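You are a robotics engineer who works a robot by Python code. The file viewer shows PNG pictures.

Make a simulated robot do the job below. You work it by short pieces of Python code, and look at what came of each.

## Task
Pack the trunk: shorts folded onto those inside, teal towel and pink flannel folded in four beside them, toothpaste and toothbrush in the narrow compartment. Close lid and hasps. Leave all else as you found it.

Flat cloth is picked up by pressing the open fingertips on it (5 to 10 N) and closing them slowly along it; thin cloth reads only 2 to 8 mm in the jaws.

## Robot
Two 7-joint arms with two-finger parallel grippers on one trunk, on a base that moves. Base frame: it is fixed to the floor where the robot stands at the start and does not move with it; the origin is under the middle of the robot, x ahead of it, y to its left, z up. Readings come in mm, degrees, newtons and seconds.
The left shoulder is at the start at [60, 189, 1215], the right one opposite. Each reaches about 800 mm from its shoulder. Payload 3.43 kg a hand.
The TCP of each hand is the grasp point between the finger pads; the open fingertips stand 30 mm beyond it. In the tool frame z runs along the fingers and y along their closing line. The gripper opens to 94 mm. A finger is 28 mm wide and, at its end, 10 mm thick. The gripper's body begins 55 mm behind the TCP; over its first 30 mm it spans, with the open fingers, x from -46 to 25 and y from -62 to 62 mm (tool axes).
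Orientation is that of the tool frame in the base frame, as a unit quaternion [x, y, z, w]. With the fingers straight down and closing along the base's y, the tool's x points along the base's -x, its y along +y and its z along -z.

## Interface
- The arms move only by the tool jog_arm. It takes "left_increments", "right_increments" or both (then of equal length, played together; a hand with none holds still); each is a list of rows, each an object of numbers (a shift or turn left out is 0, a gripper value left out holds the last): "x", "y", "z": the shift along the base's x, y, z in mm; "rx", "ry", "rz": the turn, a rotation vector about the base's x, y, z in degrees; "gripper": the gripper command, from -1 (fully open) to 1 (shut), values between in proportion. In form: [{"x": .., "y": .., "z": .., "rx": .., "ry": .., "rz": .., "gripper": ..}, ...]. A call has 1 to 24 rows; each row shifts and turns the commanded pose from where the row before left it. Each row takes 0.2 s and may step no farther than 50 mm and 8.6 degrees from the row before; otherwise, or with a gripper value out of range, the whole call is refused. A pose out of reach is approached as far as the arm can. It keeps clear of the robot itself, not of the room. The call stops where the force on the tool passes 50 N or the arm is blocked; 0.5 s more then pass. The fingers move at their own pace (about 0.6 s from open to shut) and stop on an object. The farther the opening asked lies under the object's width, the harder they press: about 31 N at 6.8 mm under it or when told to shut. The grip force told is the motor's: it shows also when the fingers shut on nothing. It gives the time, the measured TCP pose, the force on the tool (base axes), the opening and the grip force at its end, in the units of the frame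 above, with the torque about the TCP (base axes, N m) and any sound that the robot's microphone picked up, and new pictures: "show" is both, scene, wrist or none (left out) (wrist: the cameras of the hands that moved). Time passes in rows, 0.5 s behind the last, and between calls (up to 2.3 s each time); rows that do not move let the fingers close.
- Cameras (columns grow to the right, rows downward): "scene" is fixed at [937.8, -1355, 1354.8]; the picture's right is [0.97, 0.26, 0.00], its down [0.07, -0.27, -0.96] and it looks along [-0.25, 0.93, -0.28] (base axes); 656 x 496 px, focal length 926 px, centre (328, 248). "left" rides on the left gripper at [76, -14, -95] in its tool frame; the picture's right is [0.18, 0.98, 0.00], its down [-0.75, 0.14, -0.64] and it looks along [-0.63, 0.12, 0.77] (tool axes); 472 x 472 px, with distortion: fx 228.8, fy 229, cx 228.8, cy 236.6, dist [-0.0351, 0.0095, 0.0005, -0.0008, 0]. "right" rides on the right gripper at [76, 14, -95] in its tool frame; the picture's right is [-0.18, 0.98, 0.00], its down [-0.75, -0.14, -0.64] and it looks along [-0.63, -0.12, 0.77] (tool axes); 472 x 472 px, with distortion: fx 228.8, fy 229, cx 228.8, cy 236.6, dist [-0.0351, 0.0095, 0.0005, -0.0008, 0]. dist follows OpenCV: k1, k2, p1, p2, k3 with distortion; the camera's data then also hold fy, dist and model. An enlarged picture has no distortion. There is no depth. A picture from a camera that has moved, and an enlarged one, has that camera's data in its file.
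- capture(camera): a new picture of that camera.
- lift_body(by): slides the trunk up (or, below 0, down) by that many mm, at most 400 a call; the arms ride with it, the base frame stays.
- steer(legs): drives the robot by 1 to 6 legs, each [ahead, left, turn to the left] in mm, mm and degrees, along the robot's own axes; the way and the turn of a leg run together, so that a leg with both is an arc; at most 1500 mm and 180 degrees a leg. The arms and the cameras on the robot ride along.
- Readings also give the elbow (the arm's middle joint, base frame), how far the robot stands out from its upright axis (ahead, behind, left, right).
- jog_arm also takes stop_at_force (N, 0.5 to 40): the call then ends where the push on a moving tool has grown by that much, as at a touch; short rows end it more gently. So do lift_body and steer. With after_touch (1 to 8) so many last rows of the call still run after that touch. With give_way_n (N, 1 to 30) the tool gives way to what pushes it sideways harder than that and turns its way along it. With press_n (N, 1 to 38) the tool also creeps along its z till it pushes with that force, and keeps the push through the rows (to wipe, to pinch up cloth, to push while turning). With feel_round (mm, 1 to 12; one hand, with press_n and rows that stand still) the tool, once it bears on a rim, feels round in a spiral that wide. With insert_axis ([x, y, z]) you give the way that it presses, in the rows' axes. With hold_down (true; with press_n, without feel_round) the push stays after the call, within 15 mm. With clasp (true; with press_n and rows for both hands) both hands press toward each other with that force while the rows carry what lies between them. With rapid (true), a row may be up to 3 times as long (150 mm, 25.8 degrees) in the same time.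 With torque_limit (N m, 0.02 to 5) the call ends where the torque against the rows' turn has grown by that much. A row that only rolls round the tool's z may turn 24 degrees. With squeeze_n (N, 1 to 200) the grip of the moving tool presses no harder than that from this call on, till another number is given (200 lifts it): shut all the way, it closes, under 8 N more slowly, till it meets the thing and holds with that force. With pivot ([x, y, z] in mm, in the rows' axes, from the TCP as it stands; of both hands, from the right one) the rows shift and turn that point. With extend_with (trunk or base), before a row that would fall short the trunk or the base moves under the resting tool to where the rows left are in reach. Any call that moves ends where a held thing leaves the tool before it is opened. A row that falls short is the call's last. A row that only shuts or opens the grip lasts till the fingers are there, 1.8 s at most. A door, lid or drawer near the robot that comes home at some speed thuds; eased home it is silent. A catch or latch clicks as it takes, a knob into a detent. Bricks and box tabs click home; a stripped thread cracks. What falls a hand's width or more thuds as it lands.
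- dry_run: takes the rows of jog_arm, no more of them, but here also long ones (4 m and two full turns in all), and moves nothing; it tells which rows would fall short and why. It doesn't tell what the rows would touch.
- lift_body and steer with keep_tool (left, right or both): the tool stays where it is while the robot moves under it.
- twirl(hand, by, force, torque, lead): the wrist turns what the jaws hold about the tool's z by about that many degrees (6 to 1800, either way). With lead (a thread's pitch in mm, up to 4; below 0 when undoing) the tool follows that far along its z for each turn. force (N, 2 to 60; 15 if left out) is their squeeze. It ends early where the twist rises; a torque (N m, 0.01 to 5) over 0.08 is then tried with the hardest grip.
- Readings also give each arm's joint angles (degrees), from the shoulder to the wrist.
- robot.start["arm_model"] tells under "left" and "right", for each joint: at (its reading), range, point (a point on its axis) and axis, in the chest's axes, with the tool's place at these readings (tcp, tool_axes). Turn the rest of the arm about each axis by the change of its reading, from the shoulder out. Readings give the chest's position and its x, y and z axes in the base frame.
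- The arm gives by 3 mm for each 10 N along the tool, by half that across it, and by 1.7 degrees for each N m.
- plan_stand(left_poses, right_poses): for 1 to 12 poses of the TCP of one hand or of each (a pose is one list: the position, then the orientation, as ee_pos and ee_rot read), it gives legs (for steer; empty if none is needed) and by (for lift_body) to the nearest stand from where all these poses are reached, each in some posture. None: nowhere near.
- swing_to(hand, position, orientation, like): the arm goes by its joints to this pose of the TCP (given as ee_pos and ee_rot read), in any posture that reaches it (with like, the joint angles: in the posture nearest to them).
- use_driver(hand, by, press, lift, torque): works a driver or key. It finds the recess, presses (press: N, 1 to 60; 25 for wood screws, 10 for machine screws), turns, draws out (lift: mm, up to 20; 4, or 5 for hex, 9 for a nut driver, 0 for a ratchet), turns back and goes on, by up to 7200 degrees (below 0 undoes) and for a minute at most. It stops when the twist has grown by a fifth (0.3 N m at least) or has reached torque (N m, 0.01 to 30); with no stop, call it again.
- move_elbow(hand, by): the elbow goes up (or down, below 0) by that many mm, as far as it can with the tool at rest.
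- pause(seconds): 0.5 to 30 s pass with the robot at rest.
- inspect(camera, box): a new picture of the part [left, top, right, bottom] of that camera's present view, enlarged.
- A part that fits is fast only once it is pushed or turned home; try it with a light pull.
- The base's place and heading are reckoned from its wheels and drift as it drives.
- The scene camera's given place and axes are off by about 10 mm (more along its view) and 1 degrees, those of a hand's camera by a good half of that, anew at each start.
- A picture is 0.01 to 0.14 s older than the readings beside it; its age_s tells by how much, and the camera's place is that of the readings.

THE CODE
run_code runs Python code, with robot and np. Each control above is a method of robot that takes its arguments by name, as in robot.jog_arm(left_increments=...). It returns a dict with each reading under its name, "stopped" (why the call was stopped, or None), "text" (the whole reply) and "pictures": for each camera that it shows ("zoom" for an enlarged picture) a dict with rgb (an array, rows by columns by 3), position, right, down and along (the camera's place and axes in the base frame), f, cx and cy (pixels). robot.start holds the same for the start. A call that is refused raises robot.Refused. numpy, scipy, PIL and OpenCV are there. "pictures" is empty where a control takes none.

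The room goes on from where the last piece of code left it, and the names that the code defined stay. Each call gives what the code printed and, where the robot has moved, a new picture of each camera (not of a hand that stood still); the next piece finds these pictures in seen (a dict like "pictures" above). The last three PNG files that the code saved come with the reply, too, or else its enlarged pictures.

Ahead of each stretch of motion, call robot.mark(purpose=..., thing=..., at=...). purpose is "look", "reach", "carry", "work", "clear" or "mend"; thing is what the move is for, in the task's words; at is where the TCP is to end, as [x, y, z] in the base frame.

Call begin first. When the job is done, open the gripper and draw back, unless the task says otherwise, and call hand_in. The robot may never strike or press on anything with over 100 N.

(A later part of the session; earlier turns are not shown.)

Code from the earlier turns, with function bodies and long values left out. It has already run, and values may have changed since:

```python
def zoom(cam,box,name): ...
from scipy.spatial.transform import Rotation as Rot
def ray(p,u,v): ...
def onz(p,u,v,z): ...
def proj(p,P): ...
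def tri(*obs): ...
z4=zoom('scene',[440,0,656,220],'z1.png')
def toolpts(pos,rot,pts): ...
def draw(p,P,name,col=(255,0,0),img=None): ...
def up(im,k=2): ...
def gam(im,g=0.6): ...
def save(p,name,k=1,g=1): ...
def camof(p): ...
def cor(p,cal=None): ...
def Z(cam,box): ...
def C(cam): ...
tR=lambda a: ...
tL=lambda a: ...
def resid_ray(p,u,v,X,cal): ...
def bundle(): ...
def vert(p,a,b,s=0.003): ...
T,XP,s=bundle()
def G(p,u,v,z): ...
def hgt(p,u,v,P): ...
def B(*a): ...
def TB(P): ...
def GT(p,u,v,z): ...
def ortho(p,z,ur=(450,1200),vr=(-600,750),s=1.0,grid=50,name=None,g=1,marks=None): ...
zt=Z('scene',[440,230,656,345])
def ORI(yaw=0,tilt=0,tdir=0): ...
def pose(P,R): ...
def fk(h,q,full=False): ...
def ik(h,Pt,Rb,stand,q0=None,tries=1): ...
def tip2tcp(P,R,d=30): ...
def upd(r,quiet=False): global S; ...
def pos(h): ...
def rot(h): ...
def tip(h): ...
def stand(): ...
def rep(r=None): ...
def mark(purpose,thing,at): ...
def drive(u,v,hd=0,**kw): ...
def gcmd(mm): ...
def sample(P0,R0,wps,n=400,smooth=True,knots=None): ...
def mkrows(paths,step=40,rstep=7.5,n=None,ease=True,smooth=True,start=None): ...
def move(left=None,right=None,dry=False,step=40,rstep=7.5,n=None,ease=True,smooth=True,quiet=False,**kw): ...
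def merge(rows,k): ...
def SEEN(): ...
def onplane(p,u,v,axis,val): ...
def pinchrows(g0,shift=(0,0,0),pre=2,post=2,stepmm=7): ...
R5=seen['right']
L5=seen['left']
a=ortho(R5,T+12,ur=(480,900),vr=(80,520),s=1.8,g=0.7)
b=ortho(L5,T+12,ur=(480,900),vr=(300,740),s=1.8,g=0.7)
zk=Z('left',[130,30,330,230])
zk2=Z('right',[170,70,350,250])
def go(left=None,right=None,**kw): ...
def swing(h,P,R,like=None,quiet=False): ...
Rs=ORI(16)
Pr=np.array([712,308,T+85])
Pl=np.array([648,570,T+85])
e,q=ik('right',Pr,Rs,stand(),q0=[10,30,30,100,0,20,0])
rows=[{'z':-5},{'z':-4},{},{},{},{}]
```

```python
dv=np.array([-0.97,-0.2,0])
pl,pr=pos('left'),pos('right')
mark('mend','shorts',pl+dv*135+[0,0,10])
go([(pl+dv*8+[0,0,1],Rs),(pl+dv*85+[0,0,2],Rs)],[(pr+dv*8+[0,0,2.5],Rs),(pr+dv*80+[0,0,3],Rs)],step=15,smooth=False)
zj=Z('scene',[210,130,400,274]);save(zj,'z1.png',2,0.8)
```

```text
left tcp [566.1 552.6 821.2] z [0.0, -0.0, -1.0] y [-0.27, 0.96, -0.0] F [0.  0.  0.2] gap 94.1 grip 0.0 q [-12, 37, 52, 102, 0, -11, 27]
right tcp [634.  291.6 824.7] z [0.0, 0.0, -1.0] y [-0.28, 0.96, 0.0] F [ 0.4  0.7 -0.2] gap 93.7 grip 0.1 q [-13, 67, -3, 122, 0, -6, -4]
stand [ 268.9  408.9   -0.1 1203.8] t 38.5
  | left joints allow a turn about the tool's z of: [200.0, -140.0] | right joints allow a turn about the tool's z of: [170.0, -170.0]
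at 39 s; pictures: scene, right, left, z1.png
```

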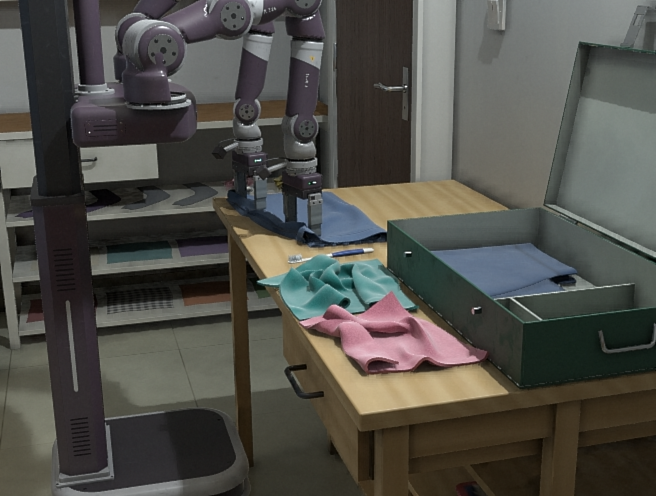

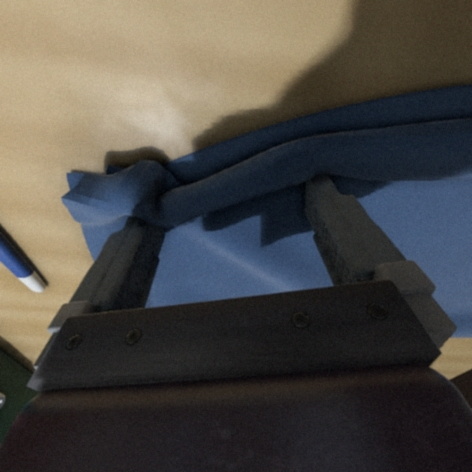

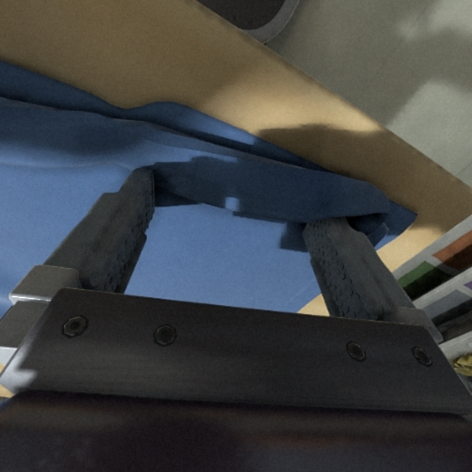

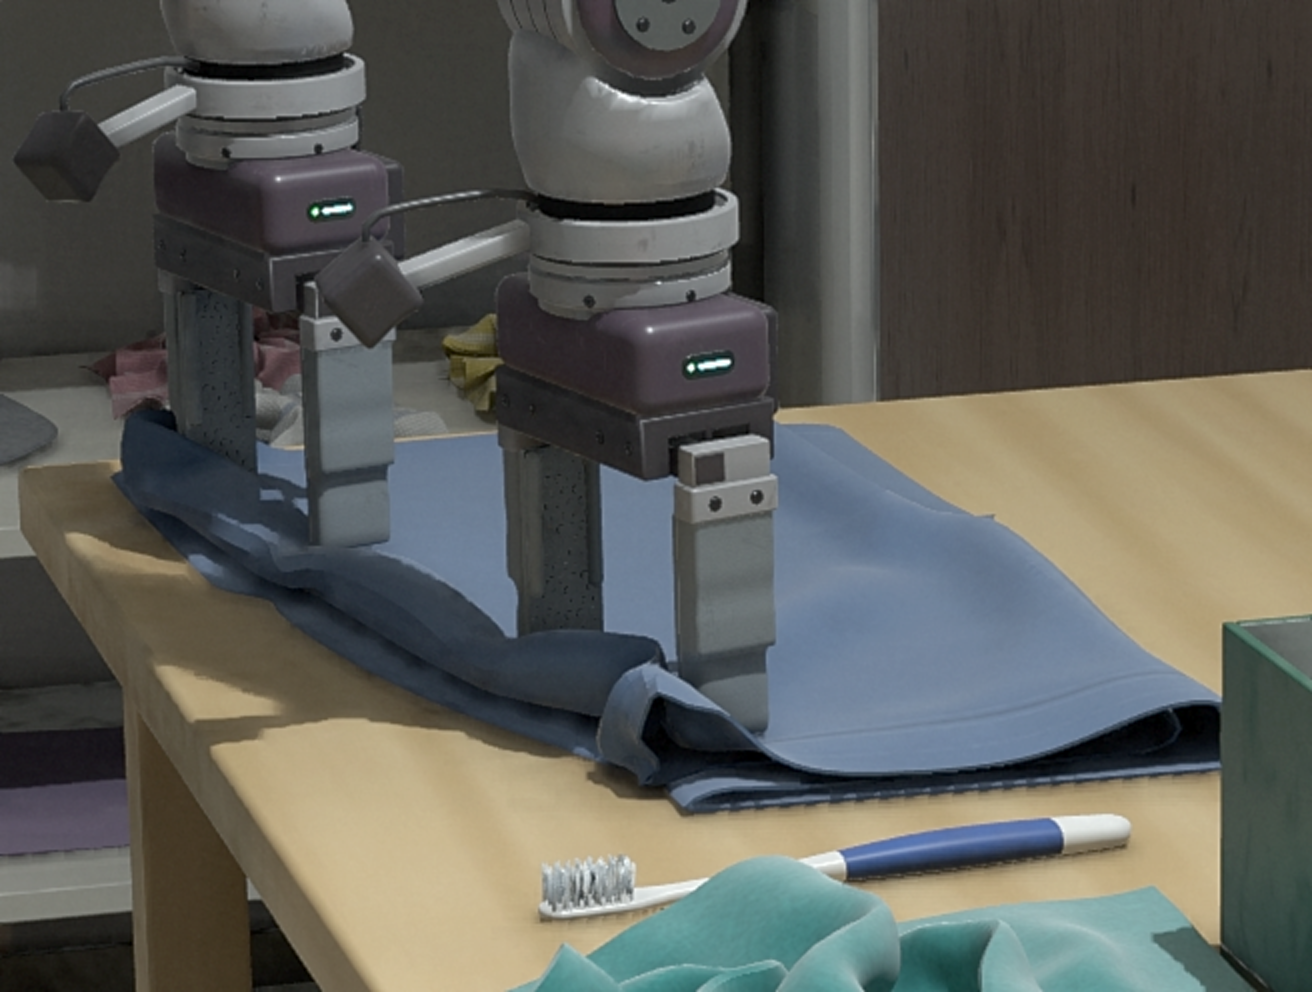

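```python
pl,pr=pos('left'),pos('right')
wl=[(pl+dv*30+[0,0,2],Rs),(pl+dv*62+[0,0,8],Rs)];wr=[(pr+dv*30+[0,0,3],Rs),(pr+dv*65+[0,0,9],Rs)]
go(wl,wr,step=15)
zj=Z('scene',[200,130,390,274]);save(zj,'z1.png',2,0.8)
```

```text
left tcp [505.7 539.9 828.9] z [0.0, 0.0, -1.0] y [-0.28, 0.96, 0.0] F [0.5 0.1 0. ] gap 94.1 grip 0.1 q [-19, 33, 58, 109, 0, -20, 35]
right tcp [571.2 278.5 833.2] z [0.0, 0.0, -1.0] y [-0.27, 0.96, 0.0] F [0.  0.7 0.1] gap 93.7 grip 0.1 q [-13, 64, 3, 132, 0, -19, -3]
stand [ 268.9  408.9   -0.1 1203.8] t 40.2
  | left joints allow a turn about the tool's z of: [200.0, -130.0] | right joints allow a turn about the tool's z of: [170.0, -170.0]
at 40 s; pictures: scene, right, left, z1.png
```

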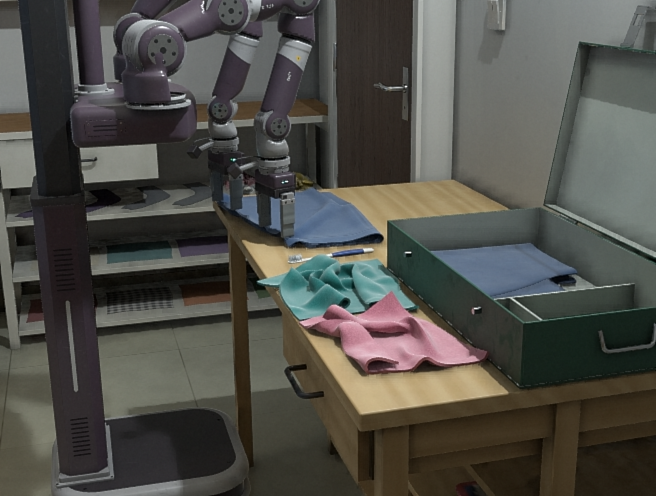

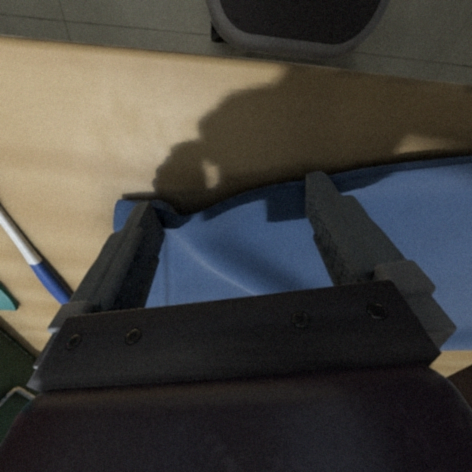

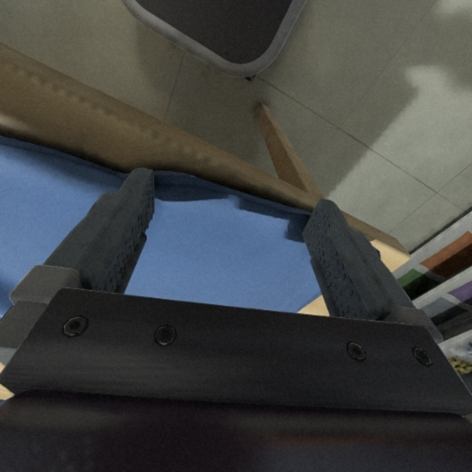

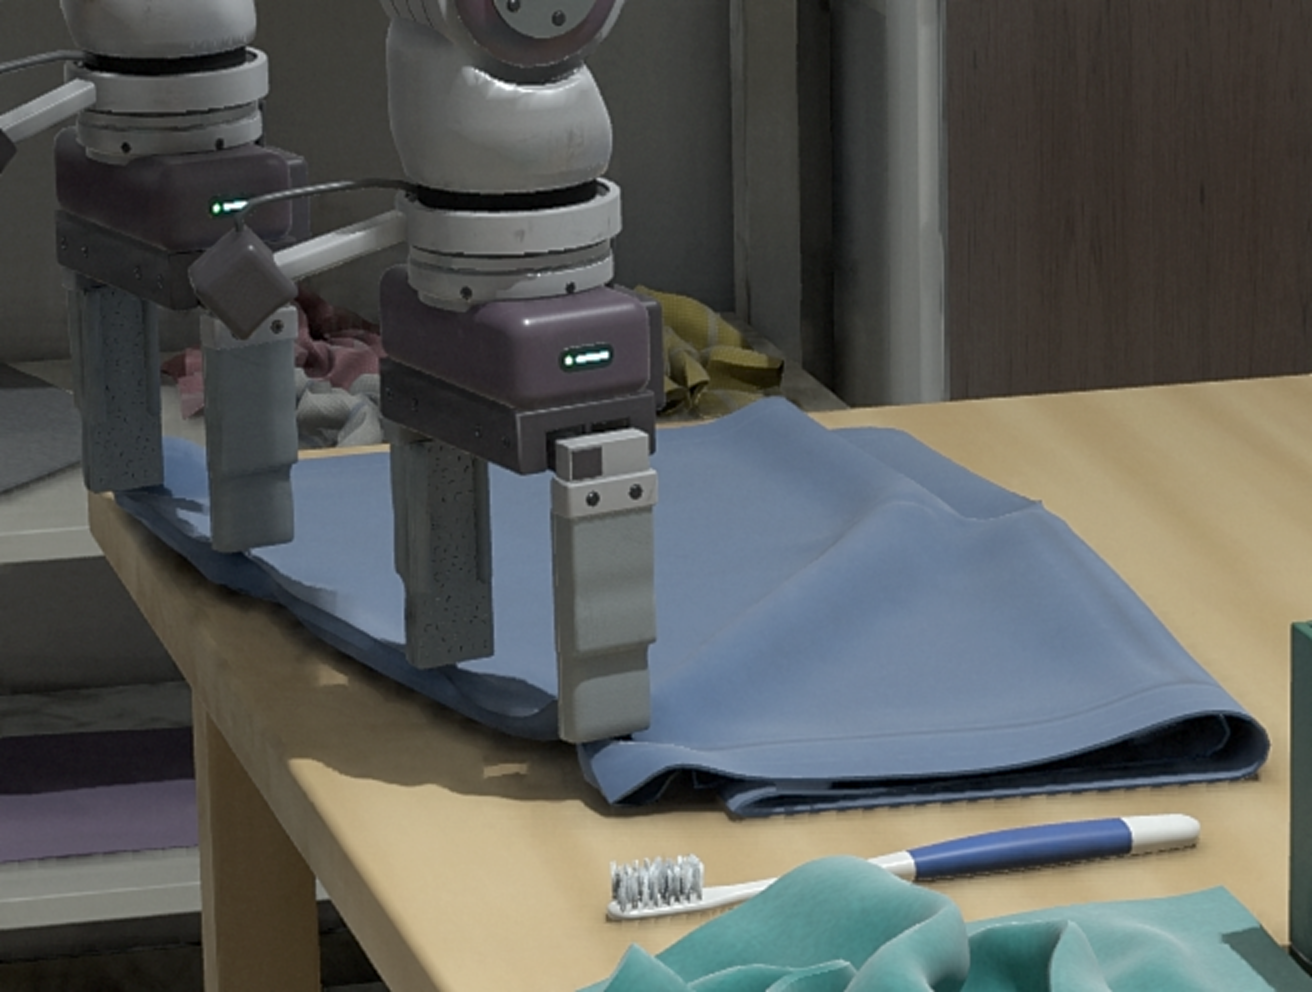

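```python
pl,pr=pos('left'),pos('right')
mark('reach','shorts',[660,510,T+230])
R0_=ORI(0)
go([(pl+[-2,0,45],Rs),([640,530,T+240],R0_)],[(pr+[-2,0,45],Rs),([590,310,T+240],R0_)])
zj=Z('scene',[200,130,390,274]);save(zj,'z1.png',2,0.8)
R6=C('right');L6=C('left')
a=ortho(R6,T+10,ur=(450,870),vr=(80,520),s=1.8,g=0.7)
b=ortho(L6,T+10,ur=(450,870),vr=(300,740),s=1.8,g=0.7)
save(np.hstack([b,a]),'z2.png')
```

```text
Traceback (most recent call last):
  File "code32", line 5, in <module>
    go([(pl+[-2,0,45],Rs),([640,530,T+240],R0_)],[(pr+[-2,0,45],Rs),([590,310,T+240],R0_)])
    ~~^^^^^^^^^^^^^^^^^^^^^^^^^^^^^^^^^^^^^^^^^^^^^^^^^^^^^^^^^^^^^^^^^^^^^^^^^^^^^^^^^^^^^
  File "code28", line 8, in go
    raise RuntimeError('not run: '+r['text'])
RuntimeError: not run: left hand would fall short: row 3, 4, 5, 6, 7 (row 3: the arm would meet the robot's body; short by 27.0 mm and 2.0 degrees; another posture of the arm reaches the last pose; with extend_with the robot looks for a place from which the rows are in reach)
at 40 s; pictures: scene
```

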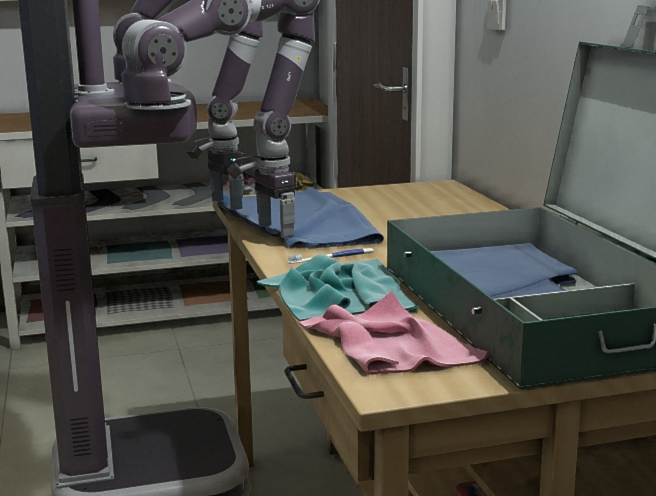

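```python
go([(pl+[0,0,28],Rs),([570,535,T+120],ORI(10)),([650,530,T+240],R0_)],[(pr+[0,0,28],Rs),([580,290,T+130],ORI(10)),([595,310,T+240],R0_)])
zj=Z('scene',[200,130,390,274]);save(zj,'z1.png',2,0.8)
R6=C('right');L6=C('left')
a=ortho(R6,T+10,ur=(450,870),vr=(80,520),s=1.8,g=0.7)
b=ortho(L6,T+10,ur=(450,870),vr=(300,740),s=1.8,g=0.7)
save(np.hstack([b,a]),'z2.png')
```

```text
left tcp [ 650.5  530.4 1018.9] z [-0.01, -0.0, -1.0] y [0.0, 1.0, -0.0] F [-0.3  0.5  0.1] gap 94.1 grip 0.0 q [-12, 32, 0, 126, 1, 21, 11]
right tcp [ 595.2  310.7 1018.9] z [-0.0, 0.0, -1.0] y [-0.0, 1.0, 0.0] F [ 0.2  0.9 -0.1] gap 93.7 grip 0.0 q [-18, 25, 6, 135, 0, 15, 18]
stand [ 268.9  408.9   -0.1 1213.9] t 42.8
  | left joints allow a turn about the tool's z of: [180.0, -160.0] | right joints allow a turn about the tool's z of: [150.0, -190.0]
at 43 s; pictures: scene, right, left, z1.png, z2.png
```

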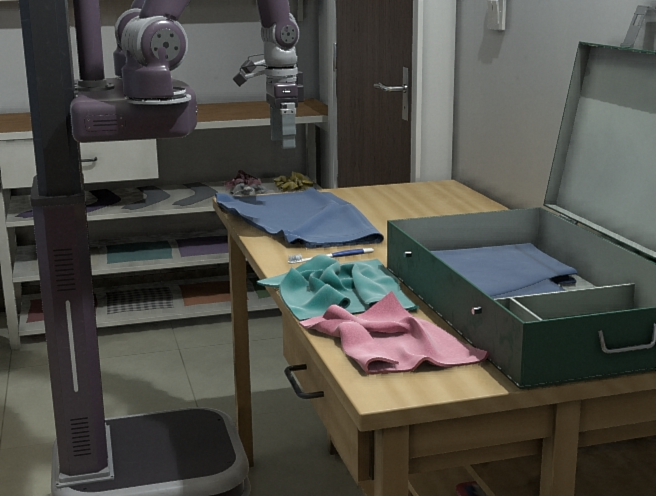

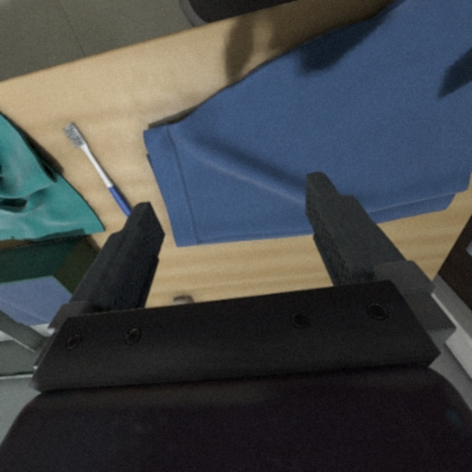

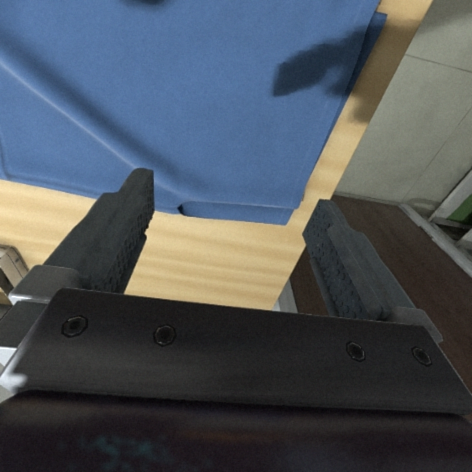

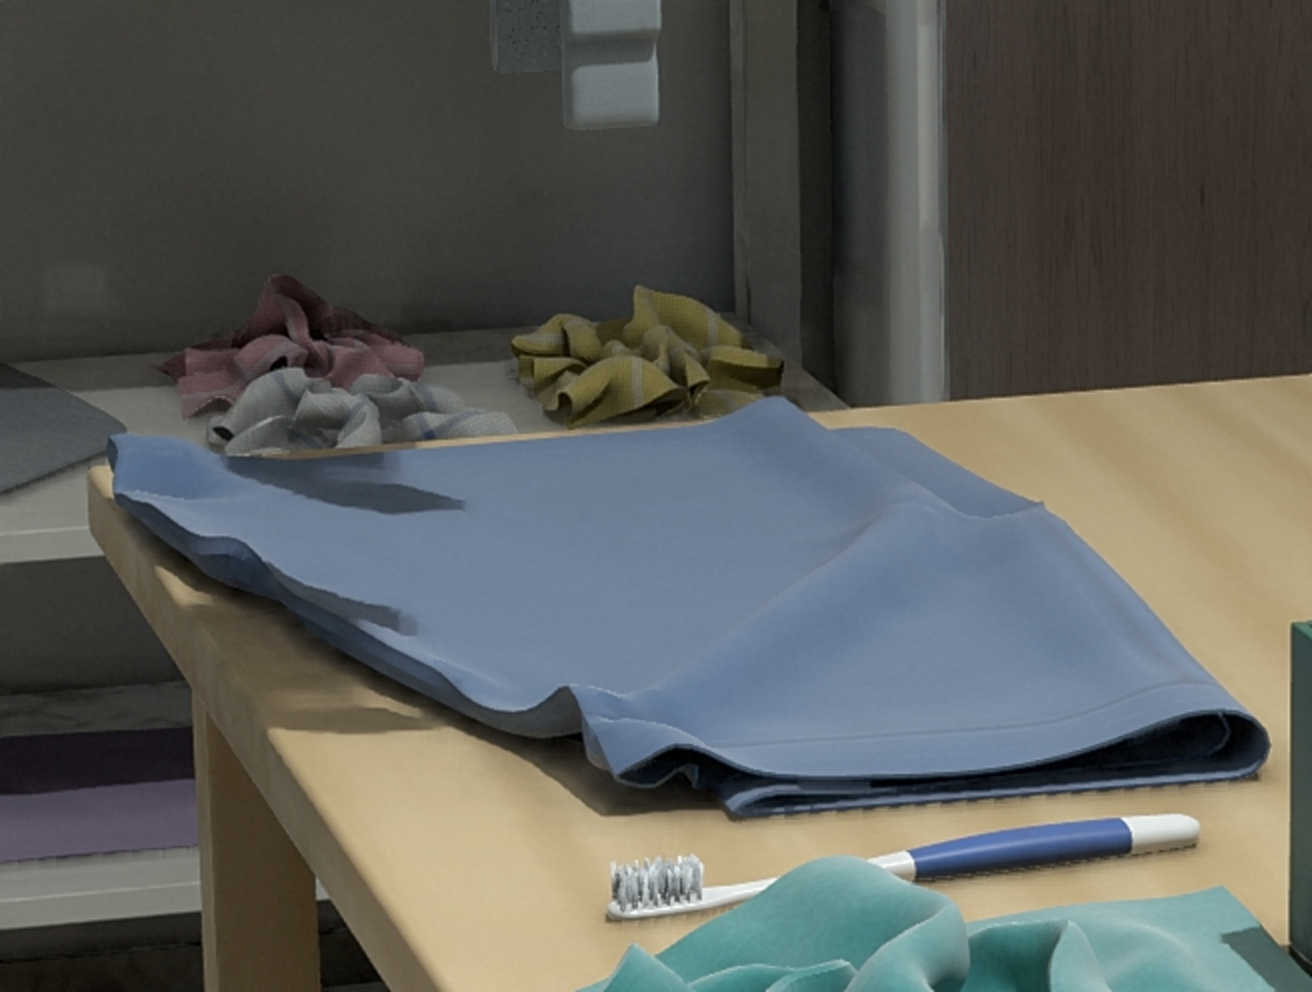

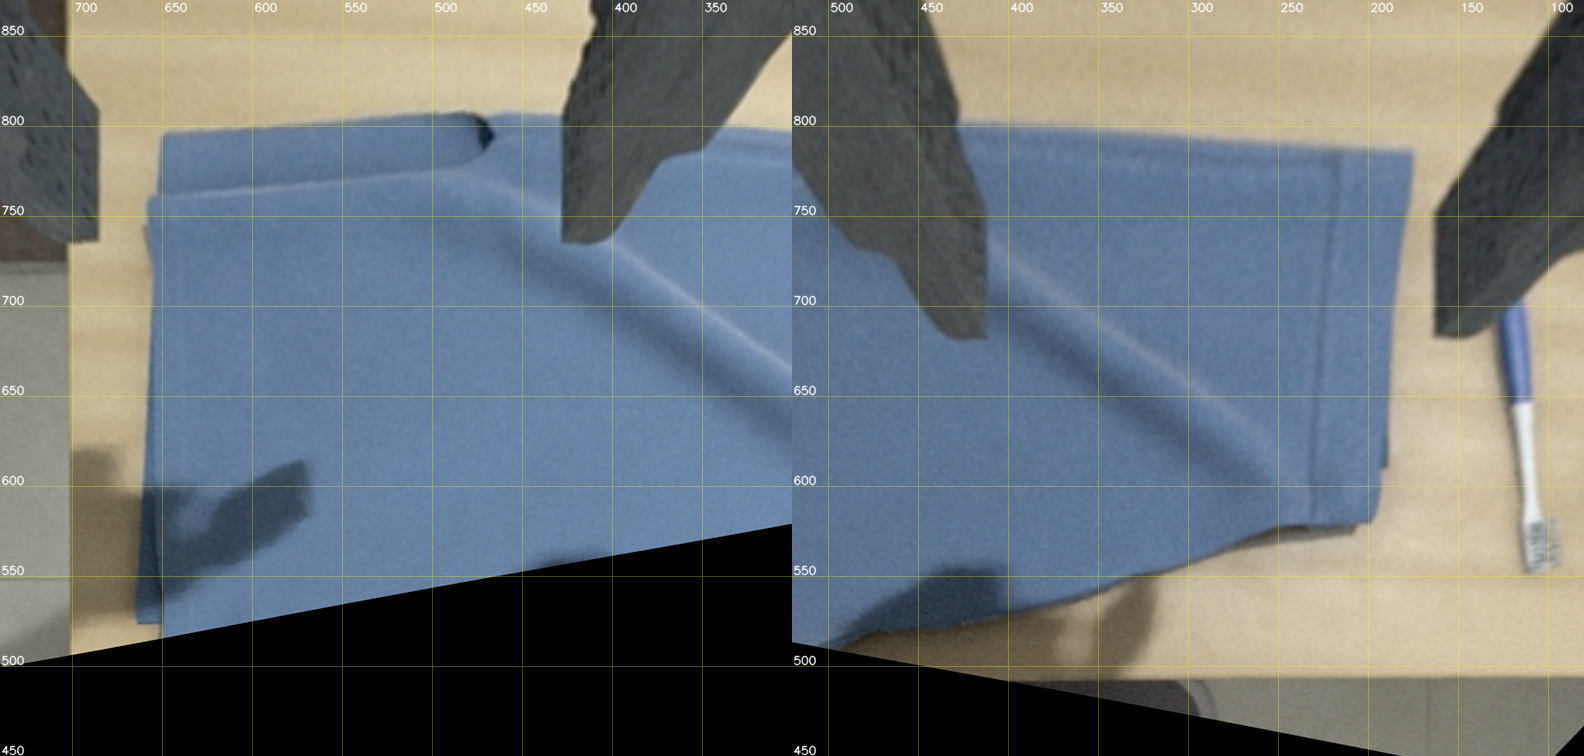

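```python
Ry=ORI(-3)
mark('reach','shorts',[765,416,T+40])
go([([745,450,T+150],Ry,72),([765,416,T+52],Ry)],[([582,385,T+140],Ry,72),([588,426,T+52],Ry)])
```

```text
Traceback (most recent call last):
  File "code34", line 4, in <module>
    go([([745,450,T+150],Ry,72),([765,416,T+52],Ry)],[([582,385,T+140],Ry,72),([588,426,T+52],Ry)])
    ~~^^^^^^^^^^^^^^^^^^^^^^^^^^^^^^^^^^^^^^^^^^^^^^^^^^^^^^^^^^^^^^^^^^^^^^^^^^^^^^^^^^^^^^^^^^^^^
  File "code28", line 8, in go
    raise RuntimeError('not run: '+r['text'])
RuntimeError: not run: left hand would fall short: row 7 (row 7: the arm would meet the other arm; short by 33.0 mm and 0.0 degrees; another posture of the arm reaches the last pose; with extend_with the robot looks for a place from which the rows are in reach)
at 43 s; pictures: scene
```

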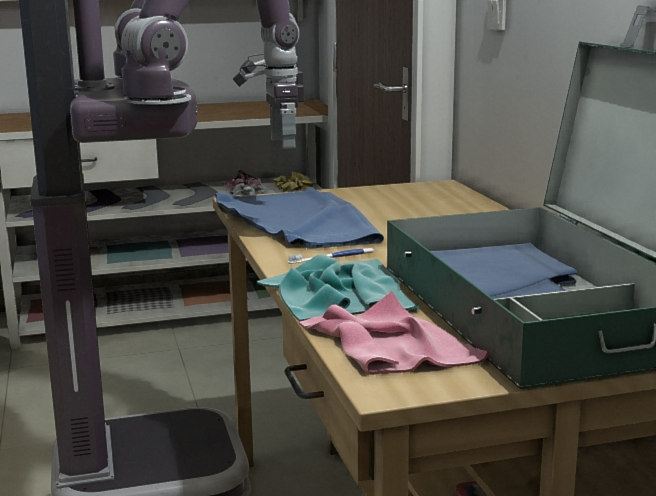

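```python
for tl,tr,ul,ur_ in((0,8,770,585),(0,12,770,585),(0,0,778,580),(-6,8,772,585),(0,16,772,588)):
    A=ORI(-3,tl);Bq=ORI(-3,tr)
    print(tl,tr,ul,ur_,end=' ')
    move([(tip2tcp([750,455,T+120],A),A,72),(tip2tcp([ul,416,T+22],A),A),(tip2tcp([ul,416,T+5],A),A)],[(tip2tcp([582,385,T+110],Bq),Bq,72),(tip2tcp([ur_,426,T+22],Bq),Bq),(tip2tcp([ur_,426,T+5],Bq),Bq)],dry=True)
```

```text
0 8 770 585 dry 8 rows: every row is in reach
0 12 770 585 dry 8 rows: every row is in reach
0 0 778 580 dry 8 rows: left hand would fall short: row 6 (row 6: the arm would meet the other arm; short by 15.0 mm and 0.0 degrees; another posture of the arm reaches the last pose; with extend_with the robot looks for a place from which the rows are in reach)
-6 8 772 585 dry 9 rows: every row is in reach
0 16 772 588 dry 8 rows: every row is in reach
at 43 s; pictures: scene
```

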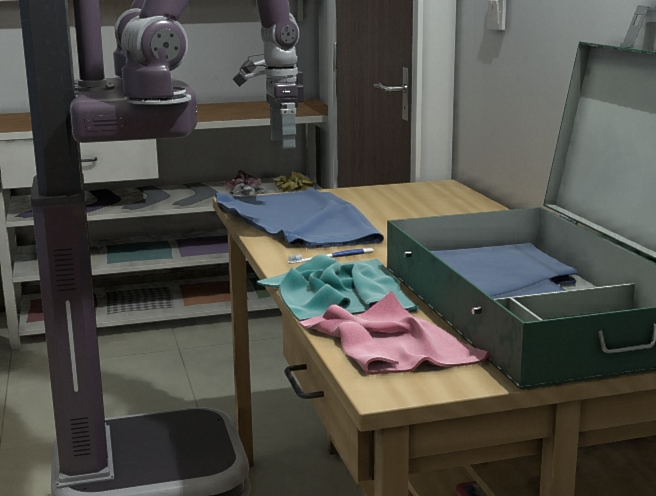

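```python
A=ORI(-3,0);Bq=ORI(-3,8)
mark('reach','shorts',[772,416,T+36])
go([(tip2tcp([750,455,T+120],A),A,72),(tip2tcp([772,416,T+40],A),A),(tip2tcp([772,416,T+14],A),A)],[(tip2tcp([585,385,T+110],Bq),Bq,72),(tip2tcp([592,426,T+40],Bq),Bq),(tip2tcp([592,426,T+16],Bq),Bq)],quiet=True)
r=upd(robot.jog_arm(left_increments=[{}]*5,right_increments=[{}]*5,press_n=9))
print(tip('left'),tip('right'))
zj=Z('scene',[200,130,390,274]);save(zj,'z1.png',2,0.8)
```

```text
left tcp [771.2 415.5 816.9] z [0.01, -0.0, -1.0] y [0.05, 1.0, -0.0] F [-2.6  1.2  7.5] gap 71.9 grip 0.1 q [-23, 84, -11, 79, 0, 28, 20]
right tcp [587.9 426.  819.8] z [0.14, -0.0, -0.99] y [0.05, 1.0, 0.0] F [-0.2 -0.6  8.1] gap 71.6 grip 0.5 q [-41, 28, 76, 65, -45, 8, 89]
stand [ 268.9  408.9   -0.1 1211.7] t 46.2
  | left joints allow a turn about the tool's z of: [190.0, -150.0] | right joints allow a turn about the tool's z of: [110.0, -150.0]
[771.4 415.4 786.9] [592.1 425.9 790.1]
at 46 s; pictures: scene, right, left, z1.png
```

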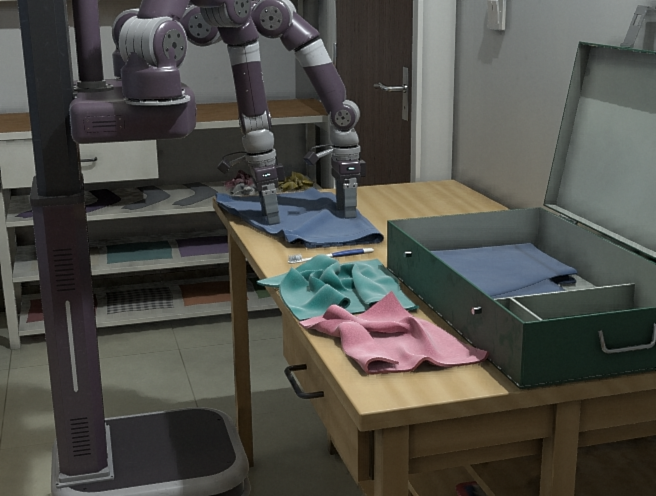

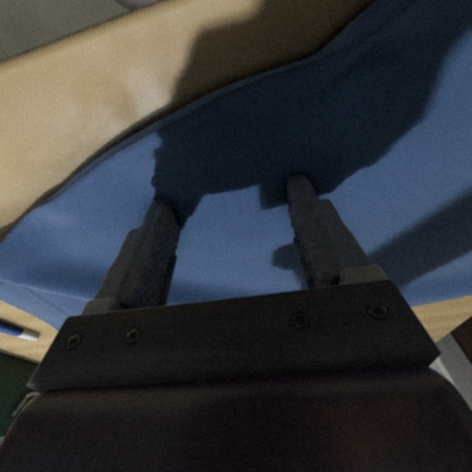

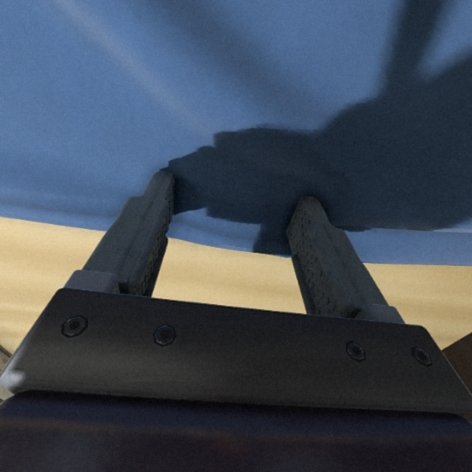

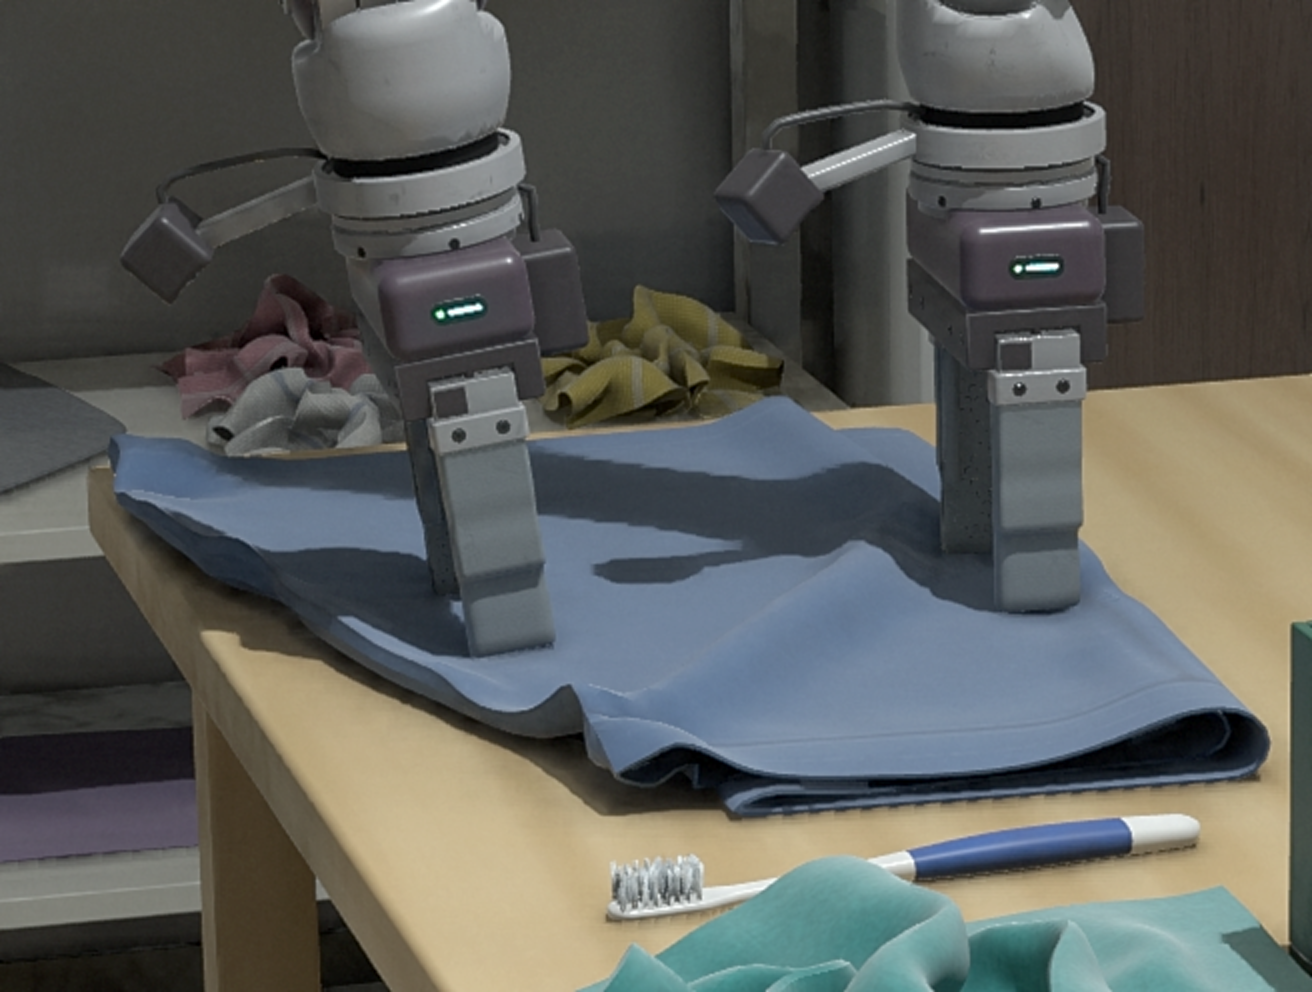

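```python
r=upd(robot.jog_arm(left_increments=pinchrows(72,pre=1),right_increments=pinchrows(72,pre=1),press_n=9))
print(tip('left'),tip('right'))
zj=Z('scene',[200,130,390,274]);save(zj,'z1.png',2,0.8)
```

```text
left tcp [772.2 415.5 817.1] z [0.01, 0.0, -1.0] y [0.05, 1.0, 0.0] F [-0.8  0.1 10.8] gap 10.6 grip 26.5 q [-23, 83, -11, 79, -1, 28, 21]
right tcp [588.8 426.7 819.6] z [0.14, 0.0, -0.99] y [0.05, 1.0, 0.01] F [0.8 1.3 8.3] gap 13.2 grip 30.9 q [-41, 28, 75, 65, -44, 7, 88]
stand [ 268.9  408.9   -0.1 1211.5] t 50.0
  | left joints allow a turn about the tool's z of: [190.0, -150.0] | right joints allow a turn about the tool's z of: [110.0, -150.0]
[772.6 415.6 787.1] [592.9 426.8 789.9]
at 50 s; pictures: scene, right, left, z1.png
```

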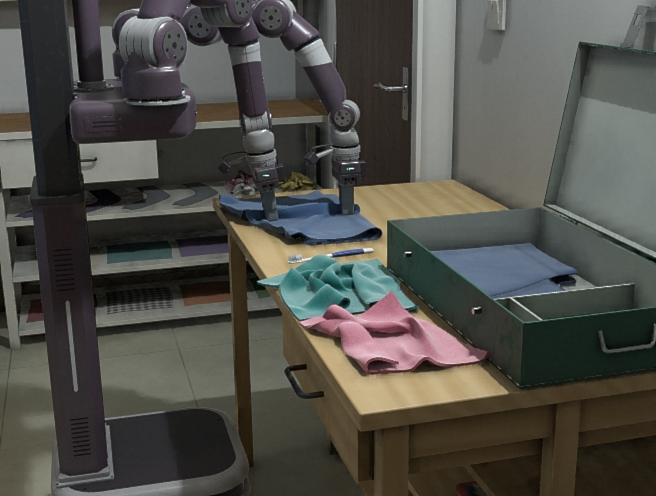

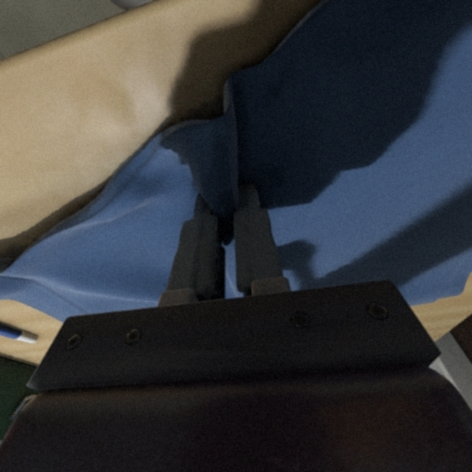

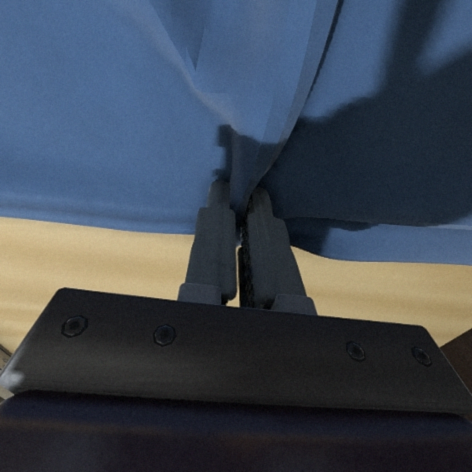

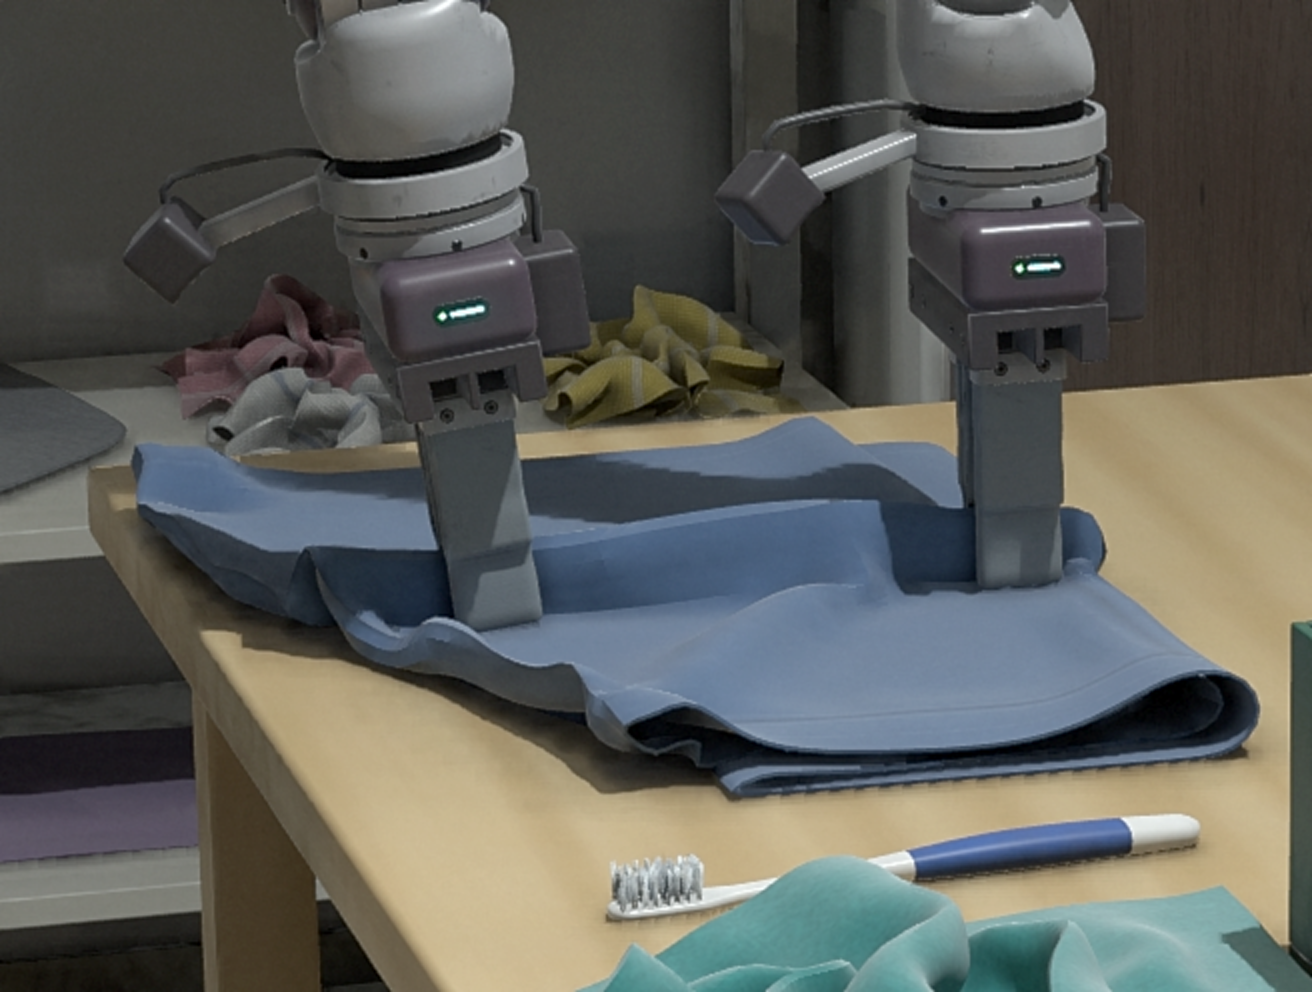

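```python
mark('work','shorts',pos('left')+[0,0,190])
upd(robot.lift_body(by=190))
zj=Z('scene',[180,50,420,270]);save(zj,'z1.png',2,0.8)
```

```text
left tcp [ 772.2  416.  1001.7] z [0.0, 0.0, -1.0] y [0.05, 1.0, 0.0] F [-0.2  0.1 -0.9] gap 7.9 grip 18.8 q [-23, 84, -12, 80, -1, 28, 20]
right tcp [ 589.5  425.5 1005.4] z [0.14, 0.0, -0.99] y [0.05, 1.0, 0.01] F [ 0.4  0.3 -1.6] gap 12.9 grip 30.9 q [-41, 28, 76, 65, -44, 7, 88]
stand [ 268.9  408.9   -0.1 1399. ] t 53.1
at 53 s; pictures: scene, right, left, z1.png
```

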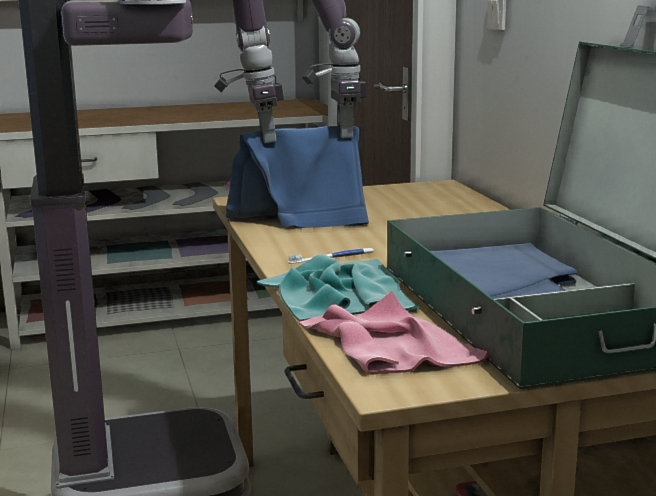

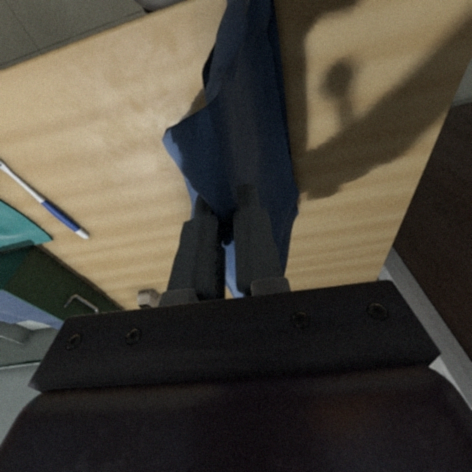

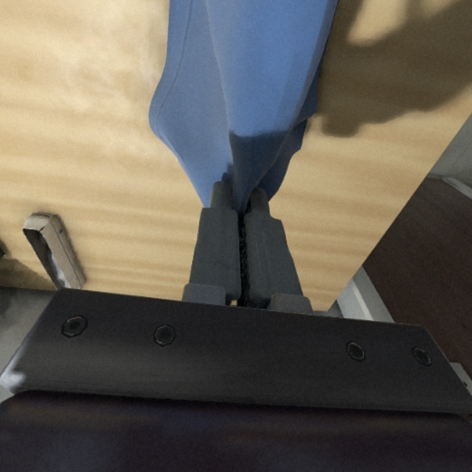

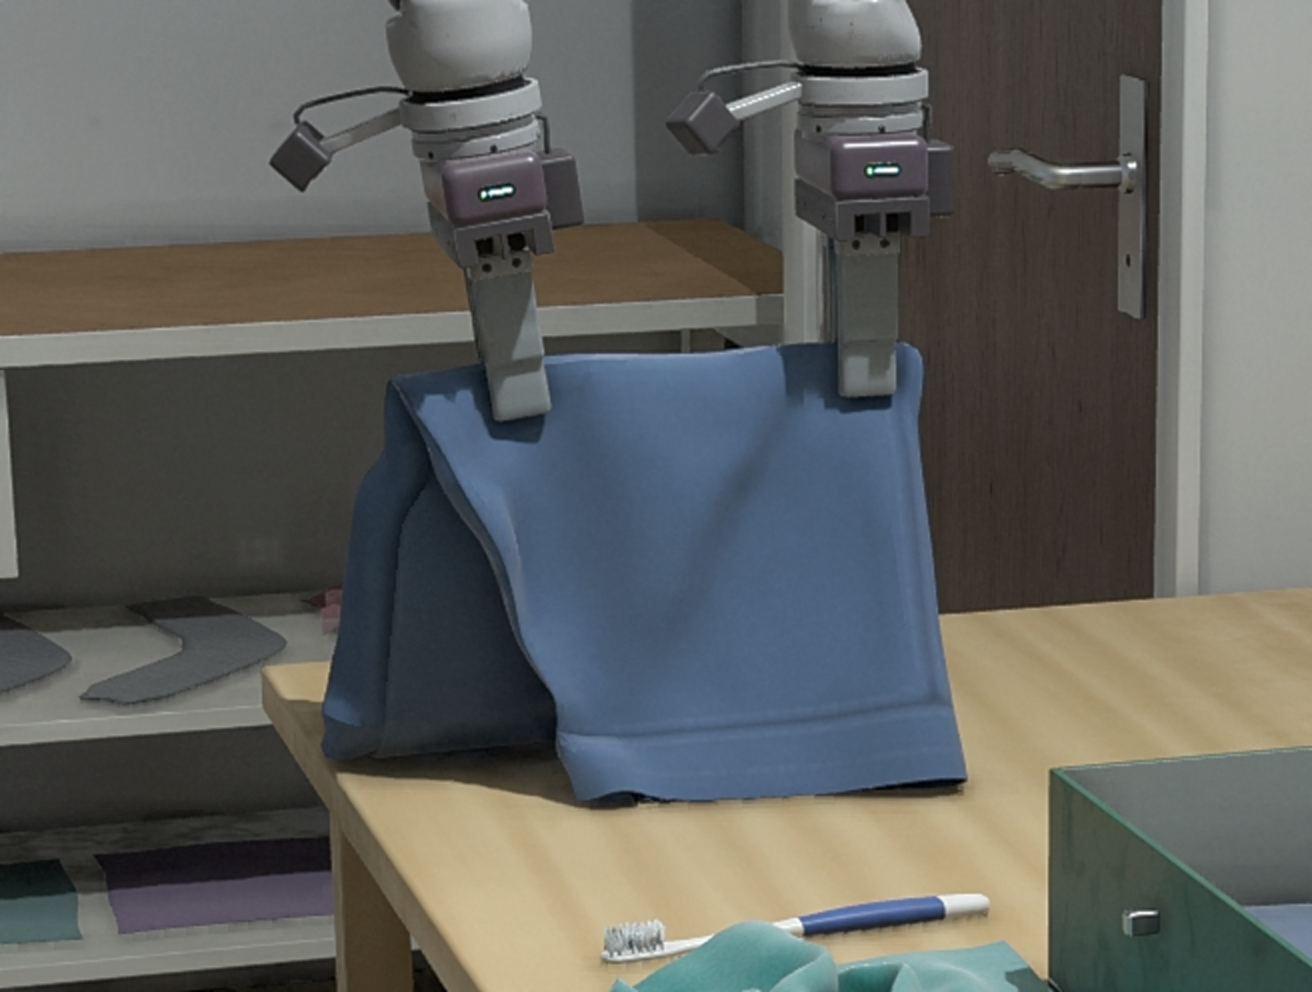

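```python
for nm,(u,v) in {'back-left top':(606,12),'div top back':(1183,472),'div bottom back':(1176,622),'floor at back':(950,492),'floor at back2':(822,416)}.items():
    print(nm,onplane(zt,u/2,v/2,0,1061))
print('back-left top by v',onplane(zt,303,6,1,22))
for z in (T+55,T+60,T+65):
    print(z,'div back',GT(zt,1183/2,472/2,z),'div T',GT(zt,430/2,562/2,z),'narrow div',GT(zt,622/2,693/2,z))
for z in (T+20,T+26):
    print(z,'shorts back-left',GT(zt,552/2,227/2,z),'left edge',GT(zt,0,272/2,z),'back-right',GT(zt,830/2,405/2,z))
print('lower waist',GT(zt,827/2,465/2,T+7),'hem',GT(zt,722/2,478/2,T+12),GT(zt,765/2,514/2,T+12))
print('lid top-left front corner',onplane(z4,483,96,1,24),'lid inner top',onplane(z4,508,104,1,22),'lid bottom rim',onplane(z4,403,461,1,24),'inner bottom',onplane(z4,430,462,1,22))
```

```text
back-left top [1061.     0.7  880.4]
div top back [1061.  -340.2  831.8]
div bottom back [1061.  -343.2  788.1]
floor at back [1061. -225.  787.]
floor at back2 [1061.  -150.3  787.1]
back-left top by v [1072.7   22.   874.2]
834.2283625206815 div back [1056.8 -346.3  834.2] div T [ 826.1 -348.5  834.2] narrow div [ 829.  -449.4  834.2]
839.2283625206815 div back [1048.3 -358.6  839.2] div T [ 819.8 -360.8  839.2] narrow div [ 822.7 -460.7  839.2]
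844.2283625206815 div back [1039.8 -370.8  844.2] div T [ 813.5 -373.1  844.2] narrow div [ 816.3 -471.9  844.2]
799.2283625206815 shorts back-left [1057.9   24.1  799.2] left edge [860.2  34.3 799.2] back-right [1049.7 -173.2  799.2]
805.2283625206815 shorts back-left [1048.3    6.3  805.2] left edge [852.8  16.4 805.2] back-right [1040.2 -188.9  805.2]
lower waist [1040.  -189.9  786.2] hem [ 996.5 -203.4  791.2] [ 992.5 -235.9  791.2]
lid top-left front corner [1140.    24.  1203.2] lid inner top [1163.9   22.  1195.7] lid bottom rim [1082.5   24.   879.9] inner bottom [1108.9   22.   877.3]
at 53 s; pictures: none, as the robot has not moved
```

```python
def rigid(c0,c1,ang,n=4,lead=1.0):
    out={}
    for h in('left','right'):
        p,R=pos(h),rot(h);w=[]
        for i in range(1,n+1):
            s=i/n;Rz=Rot.from_euler('z',ang*s,degrees=True)
            c=np.array(c0)+(np.array(c1)-np.array(c0))*np.array([s,s,min(1,s*lead)**0.7])
            w.append((c+Rz.apply(p-np.array(c0)),Rz*R,0))
        out[h]=w
    return out
c0=(pos('left')+pos('right'))/2
d=tip('left')-tip('right');ang=90-np.degrees(np.arctan2(d[1],d[0]));print(c0,ang)
w=rigid(c0,[700,409,T+372],ang,n=6,lead=1.3)
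mark('carry','shorts',[900,-32,T+372])
go(w['left'],w['right'],rstep=6)
```

```text
[ 680.9  420.8 1003.5] 93.077836154276
left tcp [ 699.  500. 1150.] z [-0.0, 0.0, -1.0] y [-1.0, 0.0, 0.0] F [-0.  -1.3 -1.1] gap 7.9 grip 17.8 q [-15, 49, -6, 116, 0, 21, 106]
right tcp [ 700.1  318.2 1152.7] z [-0.01, 0.14, -0.99] y [-1.0, 0.0, 0.01] F [ 0.4  2.2 -1.4] gap 6.6 grip 21.6 q [-10, 52, -13, 121, -158, -21, 79]
stand [ 268.9  408.9   -0.1 1399. ] t 57.5
  | left joints allow a turn about the tool's z of: [280.0, -60.0] | right joints allow a turn about the tool's z of: [90.0, -250.0]
at 58 s; pictures: scene, right, left
```

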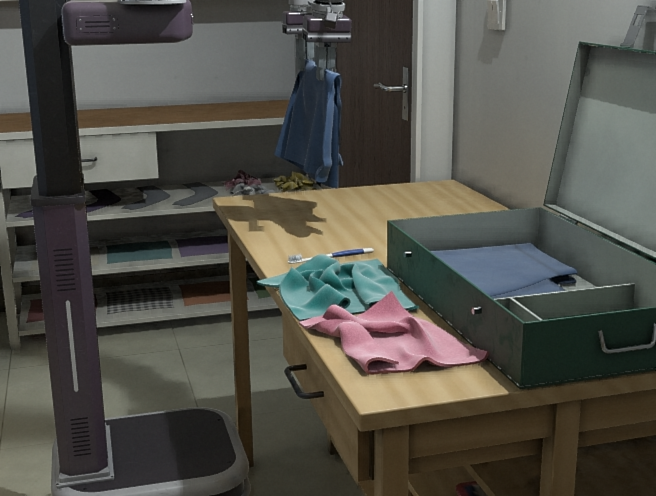

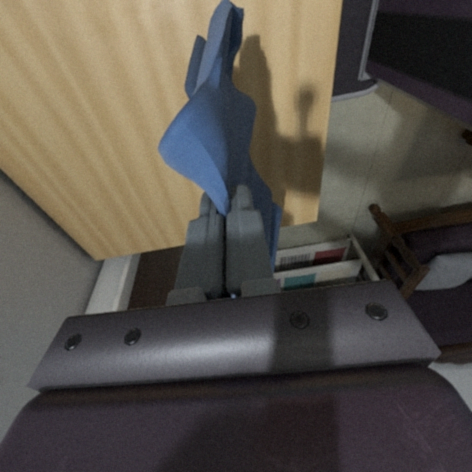

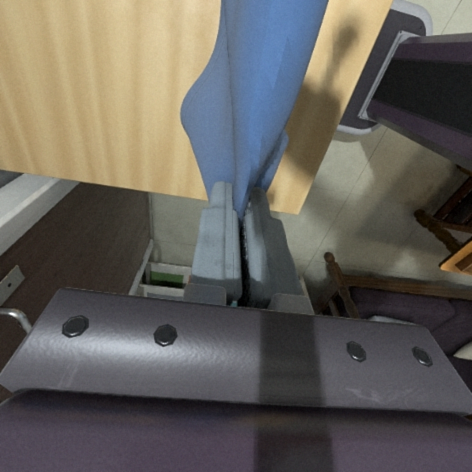

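```python
zj=Z('scene',[220,30,420,210]);save(zj,'z1.png',2,0.7)
zk2=Z('right',[130,0,330,230]);save(zk2,'z2.png',2,0.7)
```

```text
at 59 s; pictures: z1.png, z2.png
```

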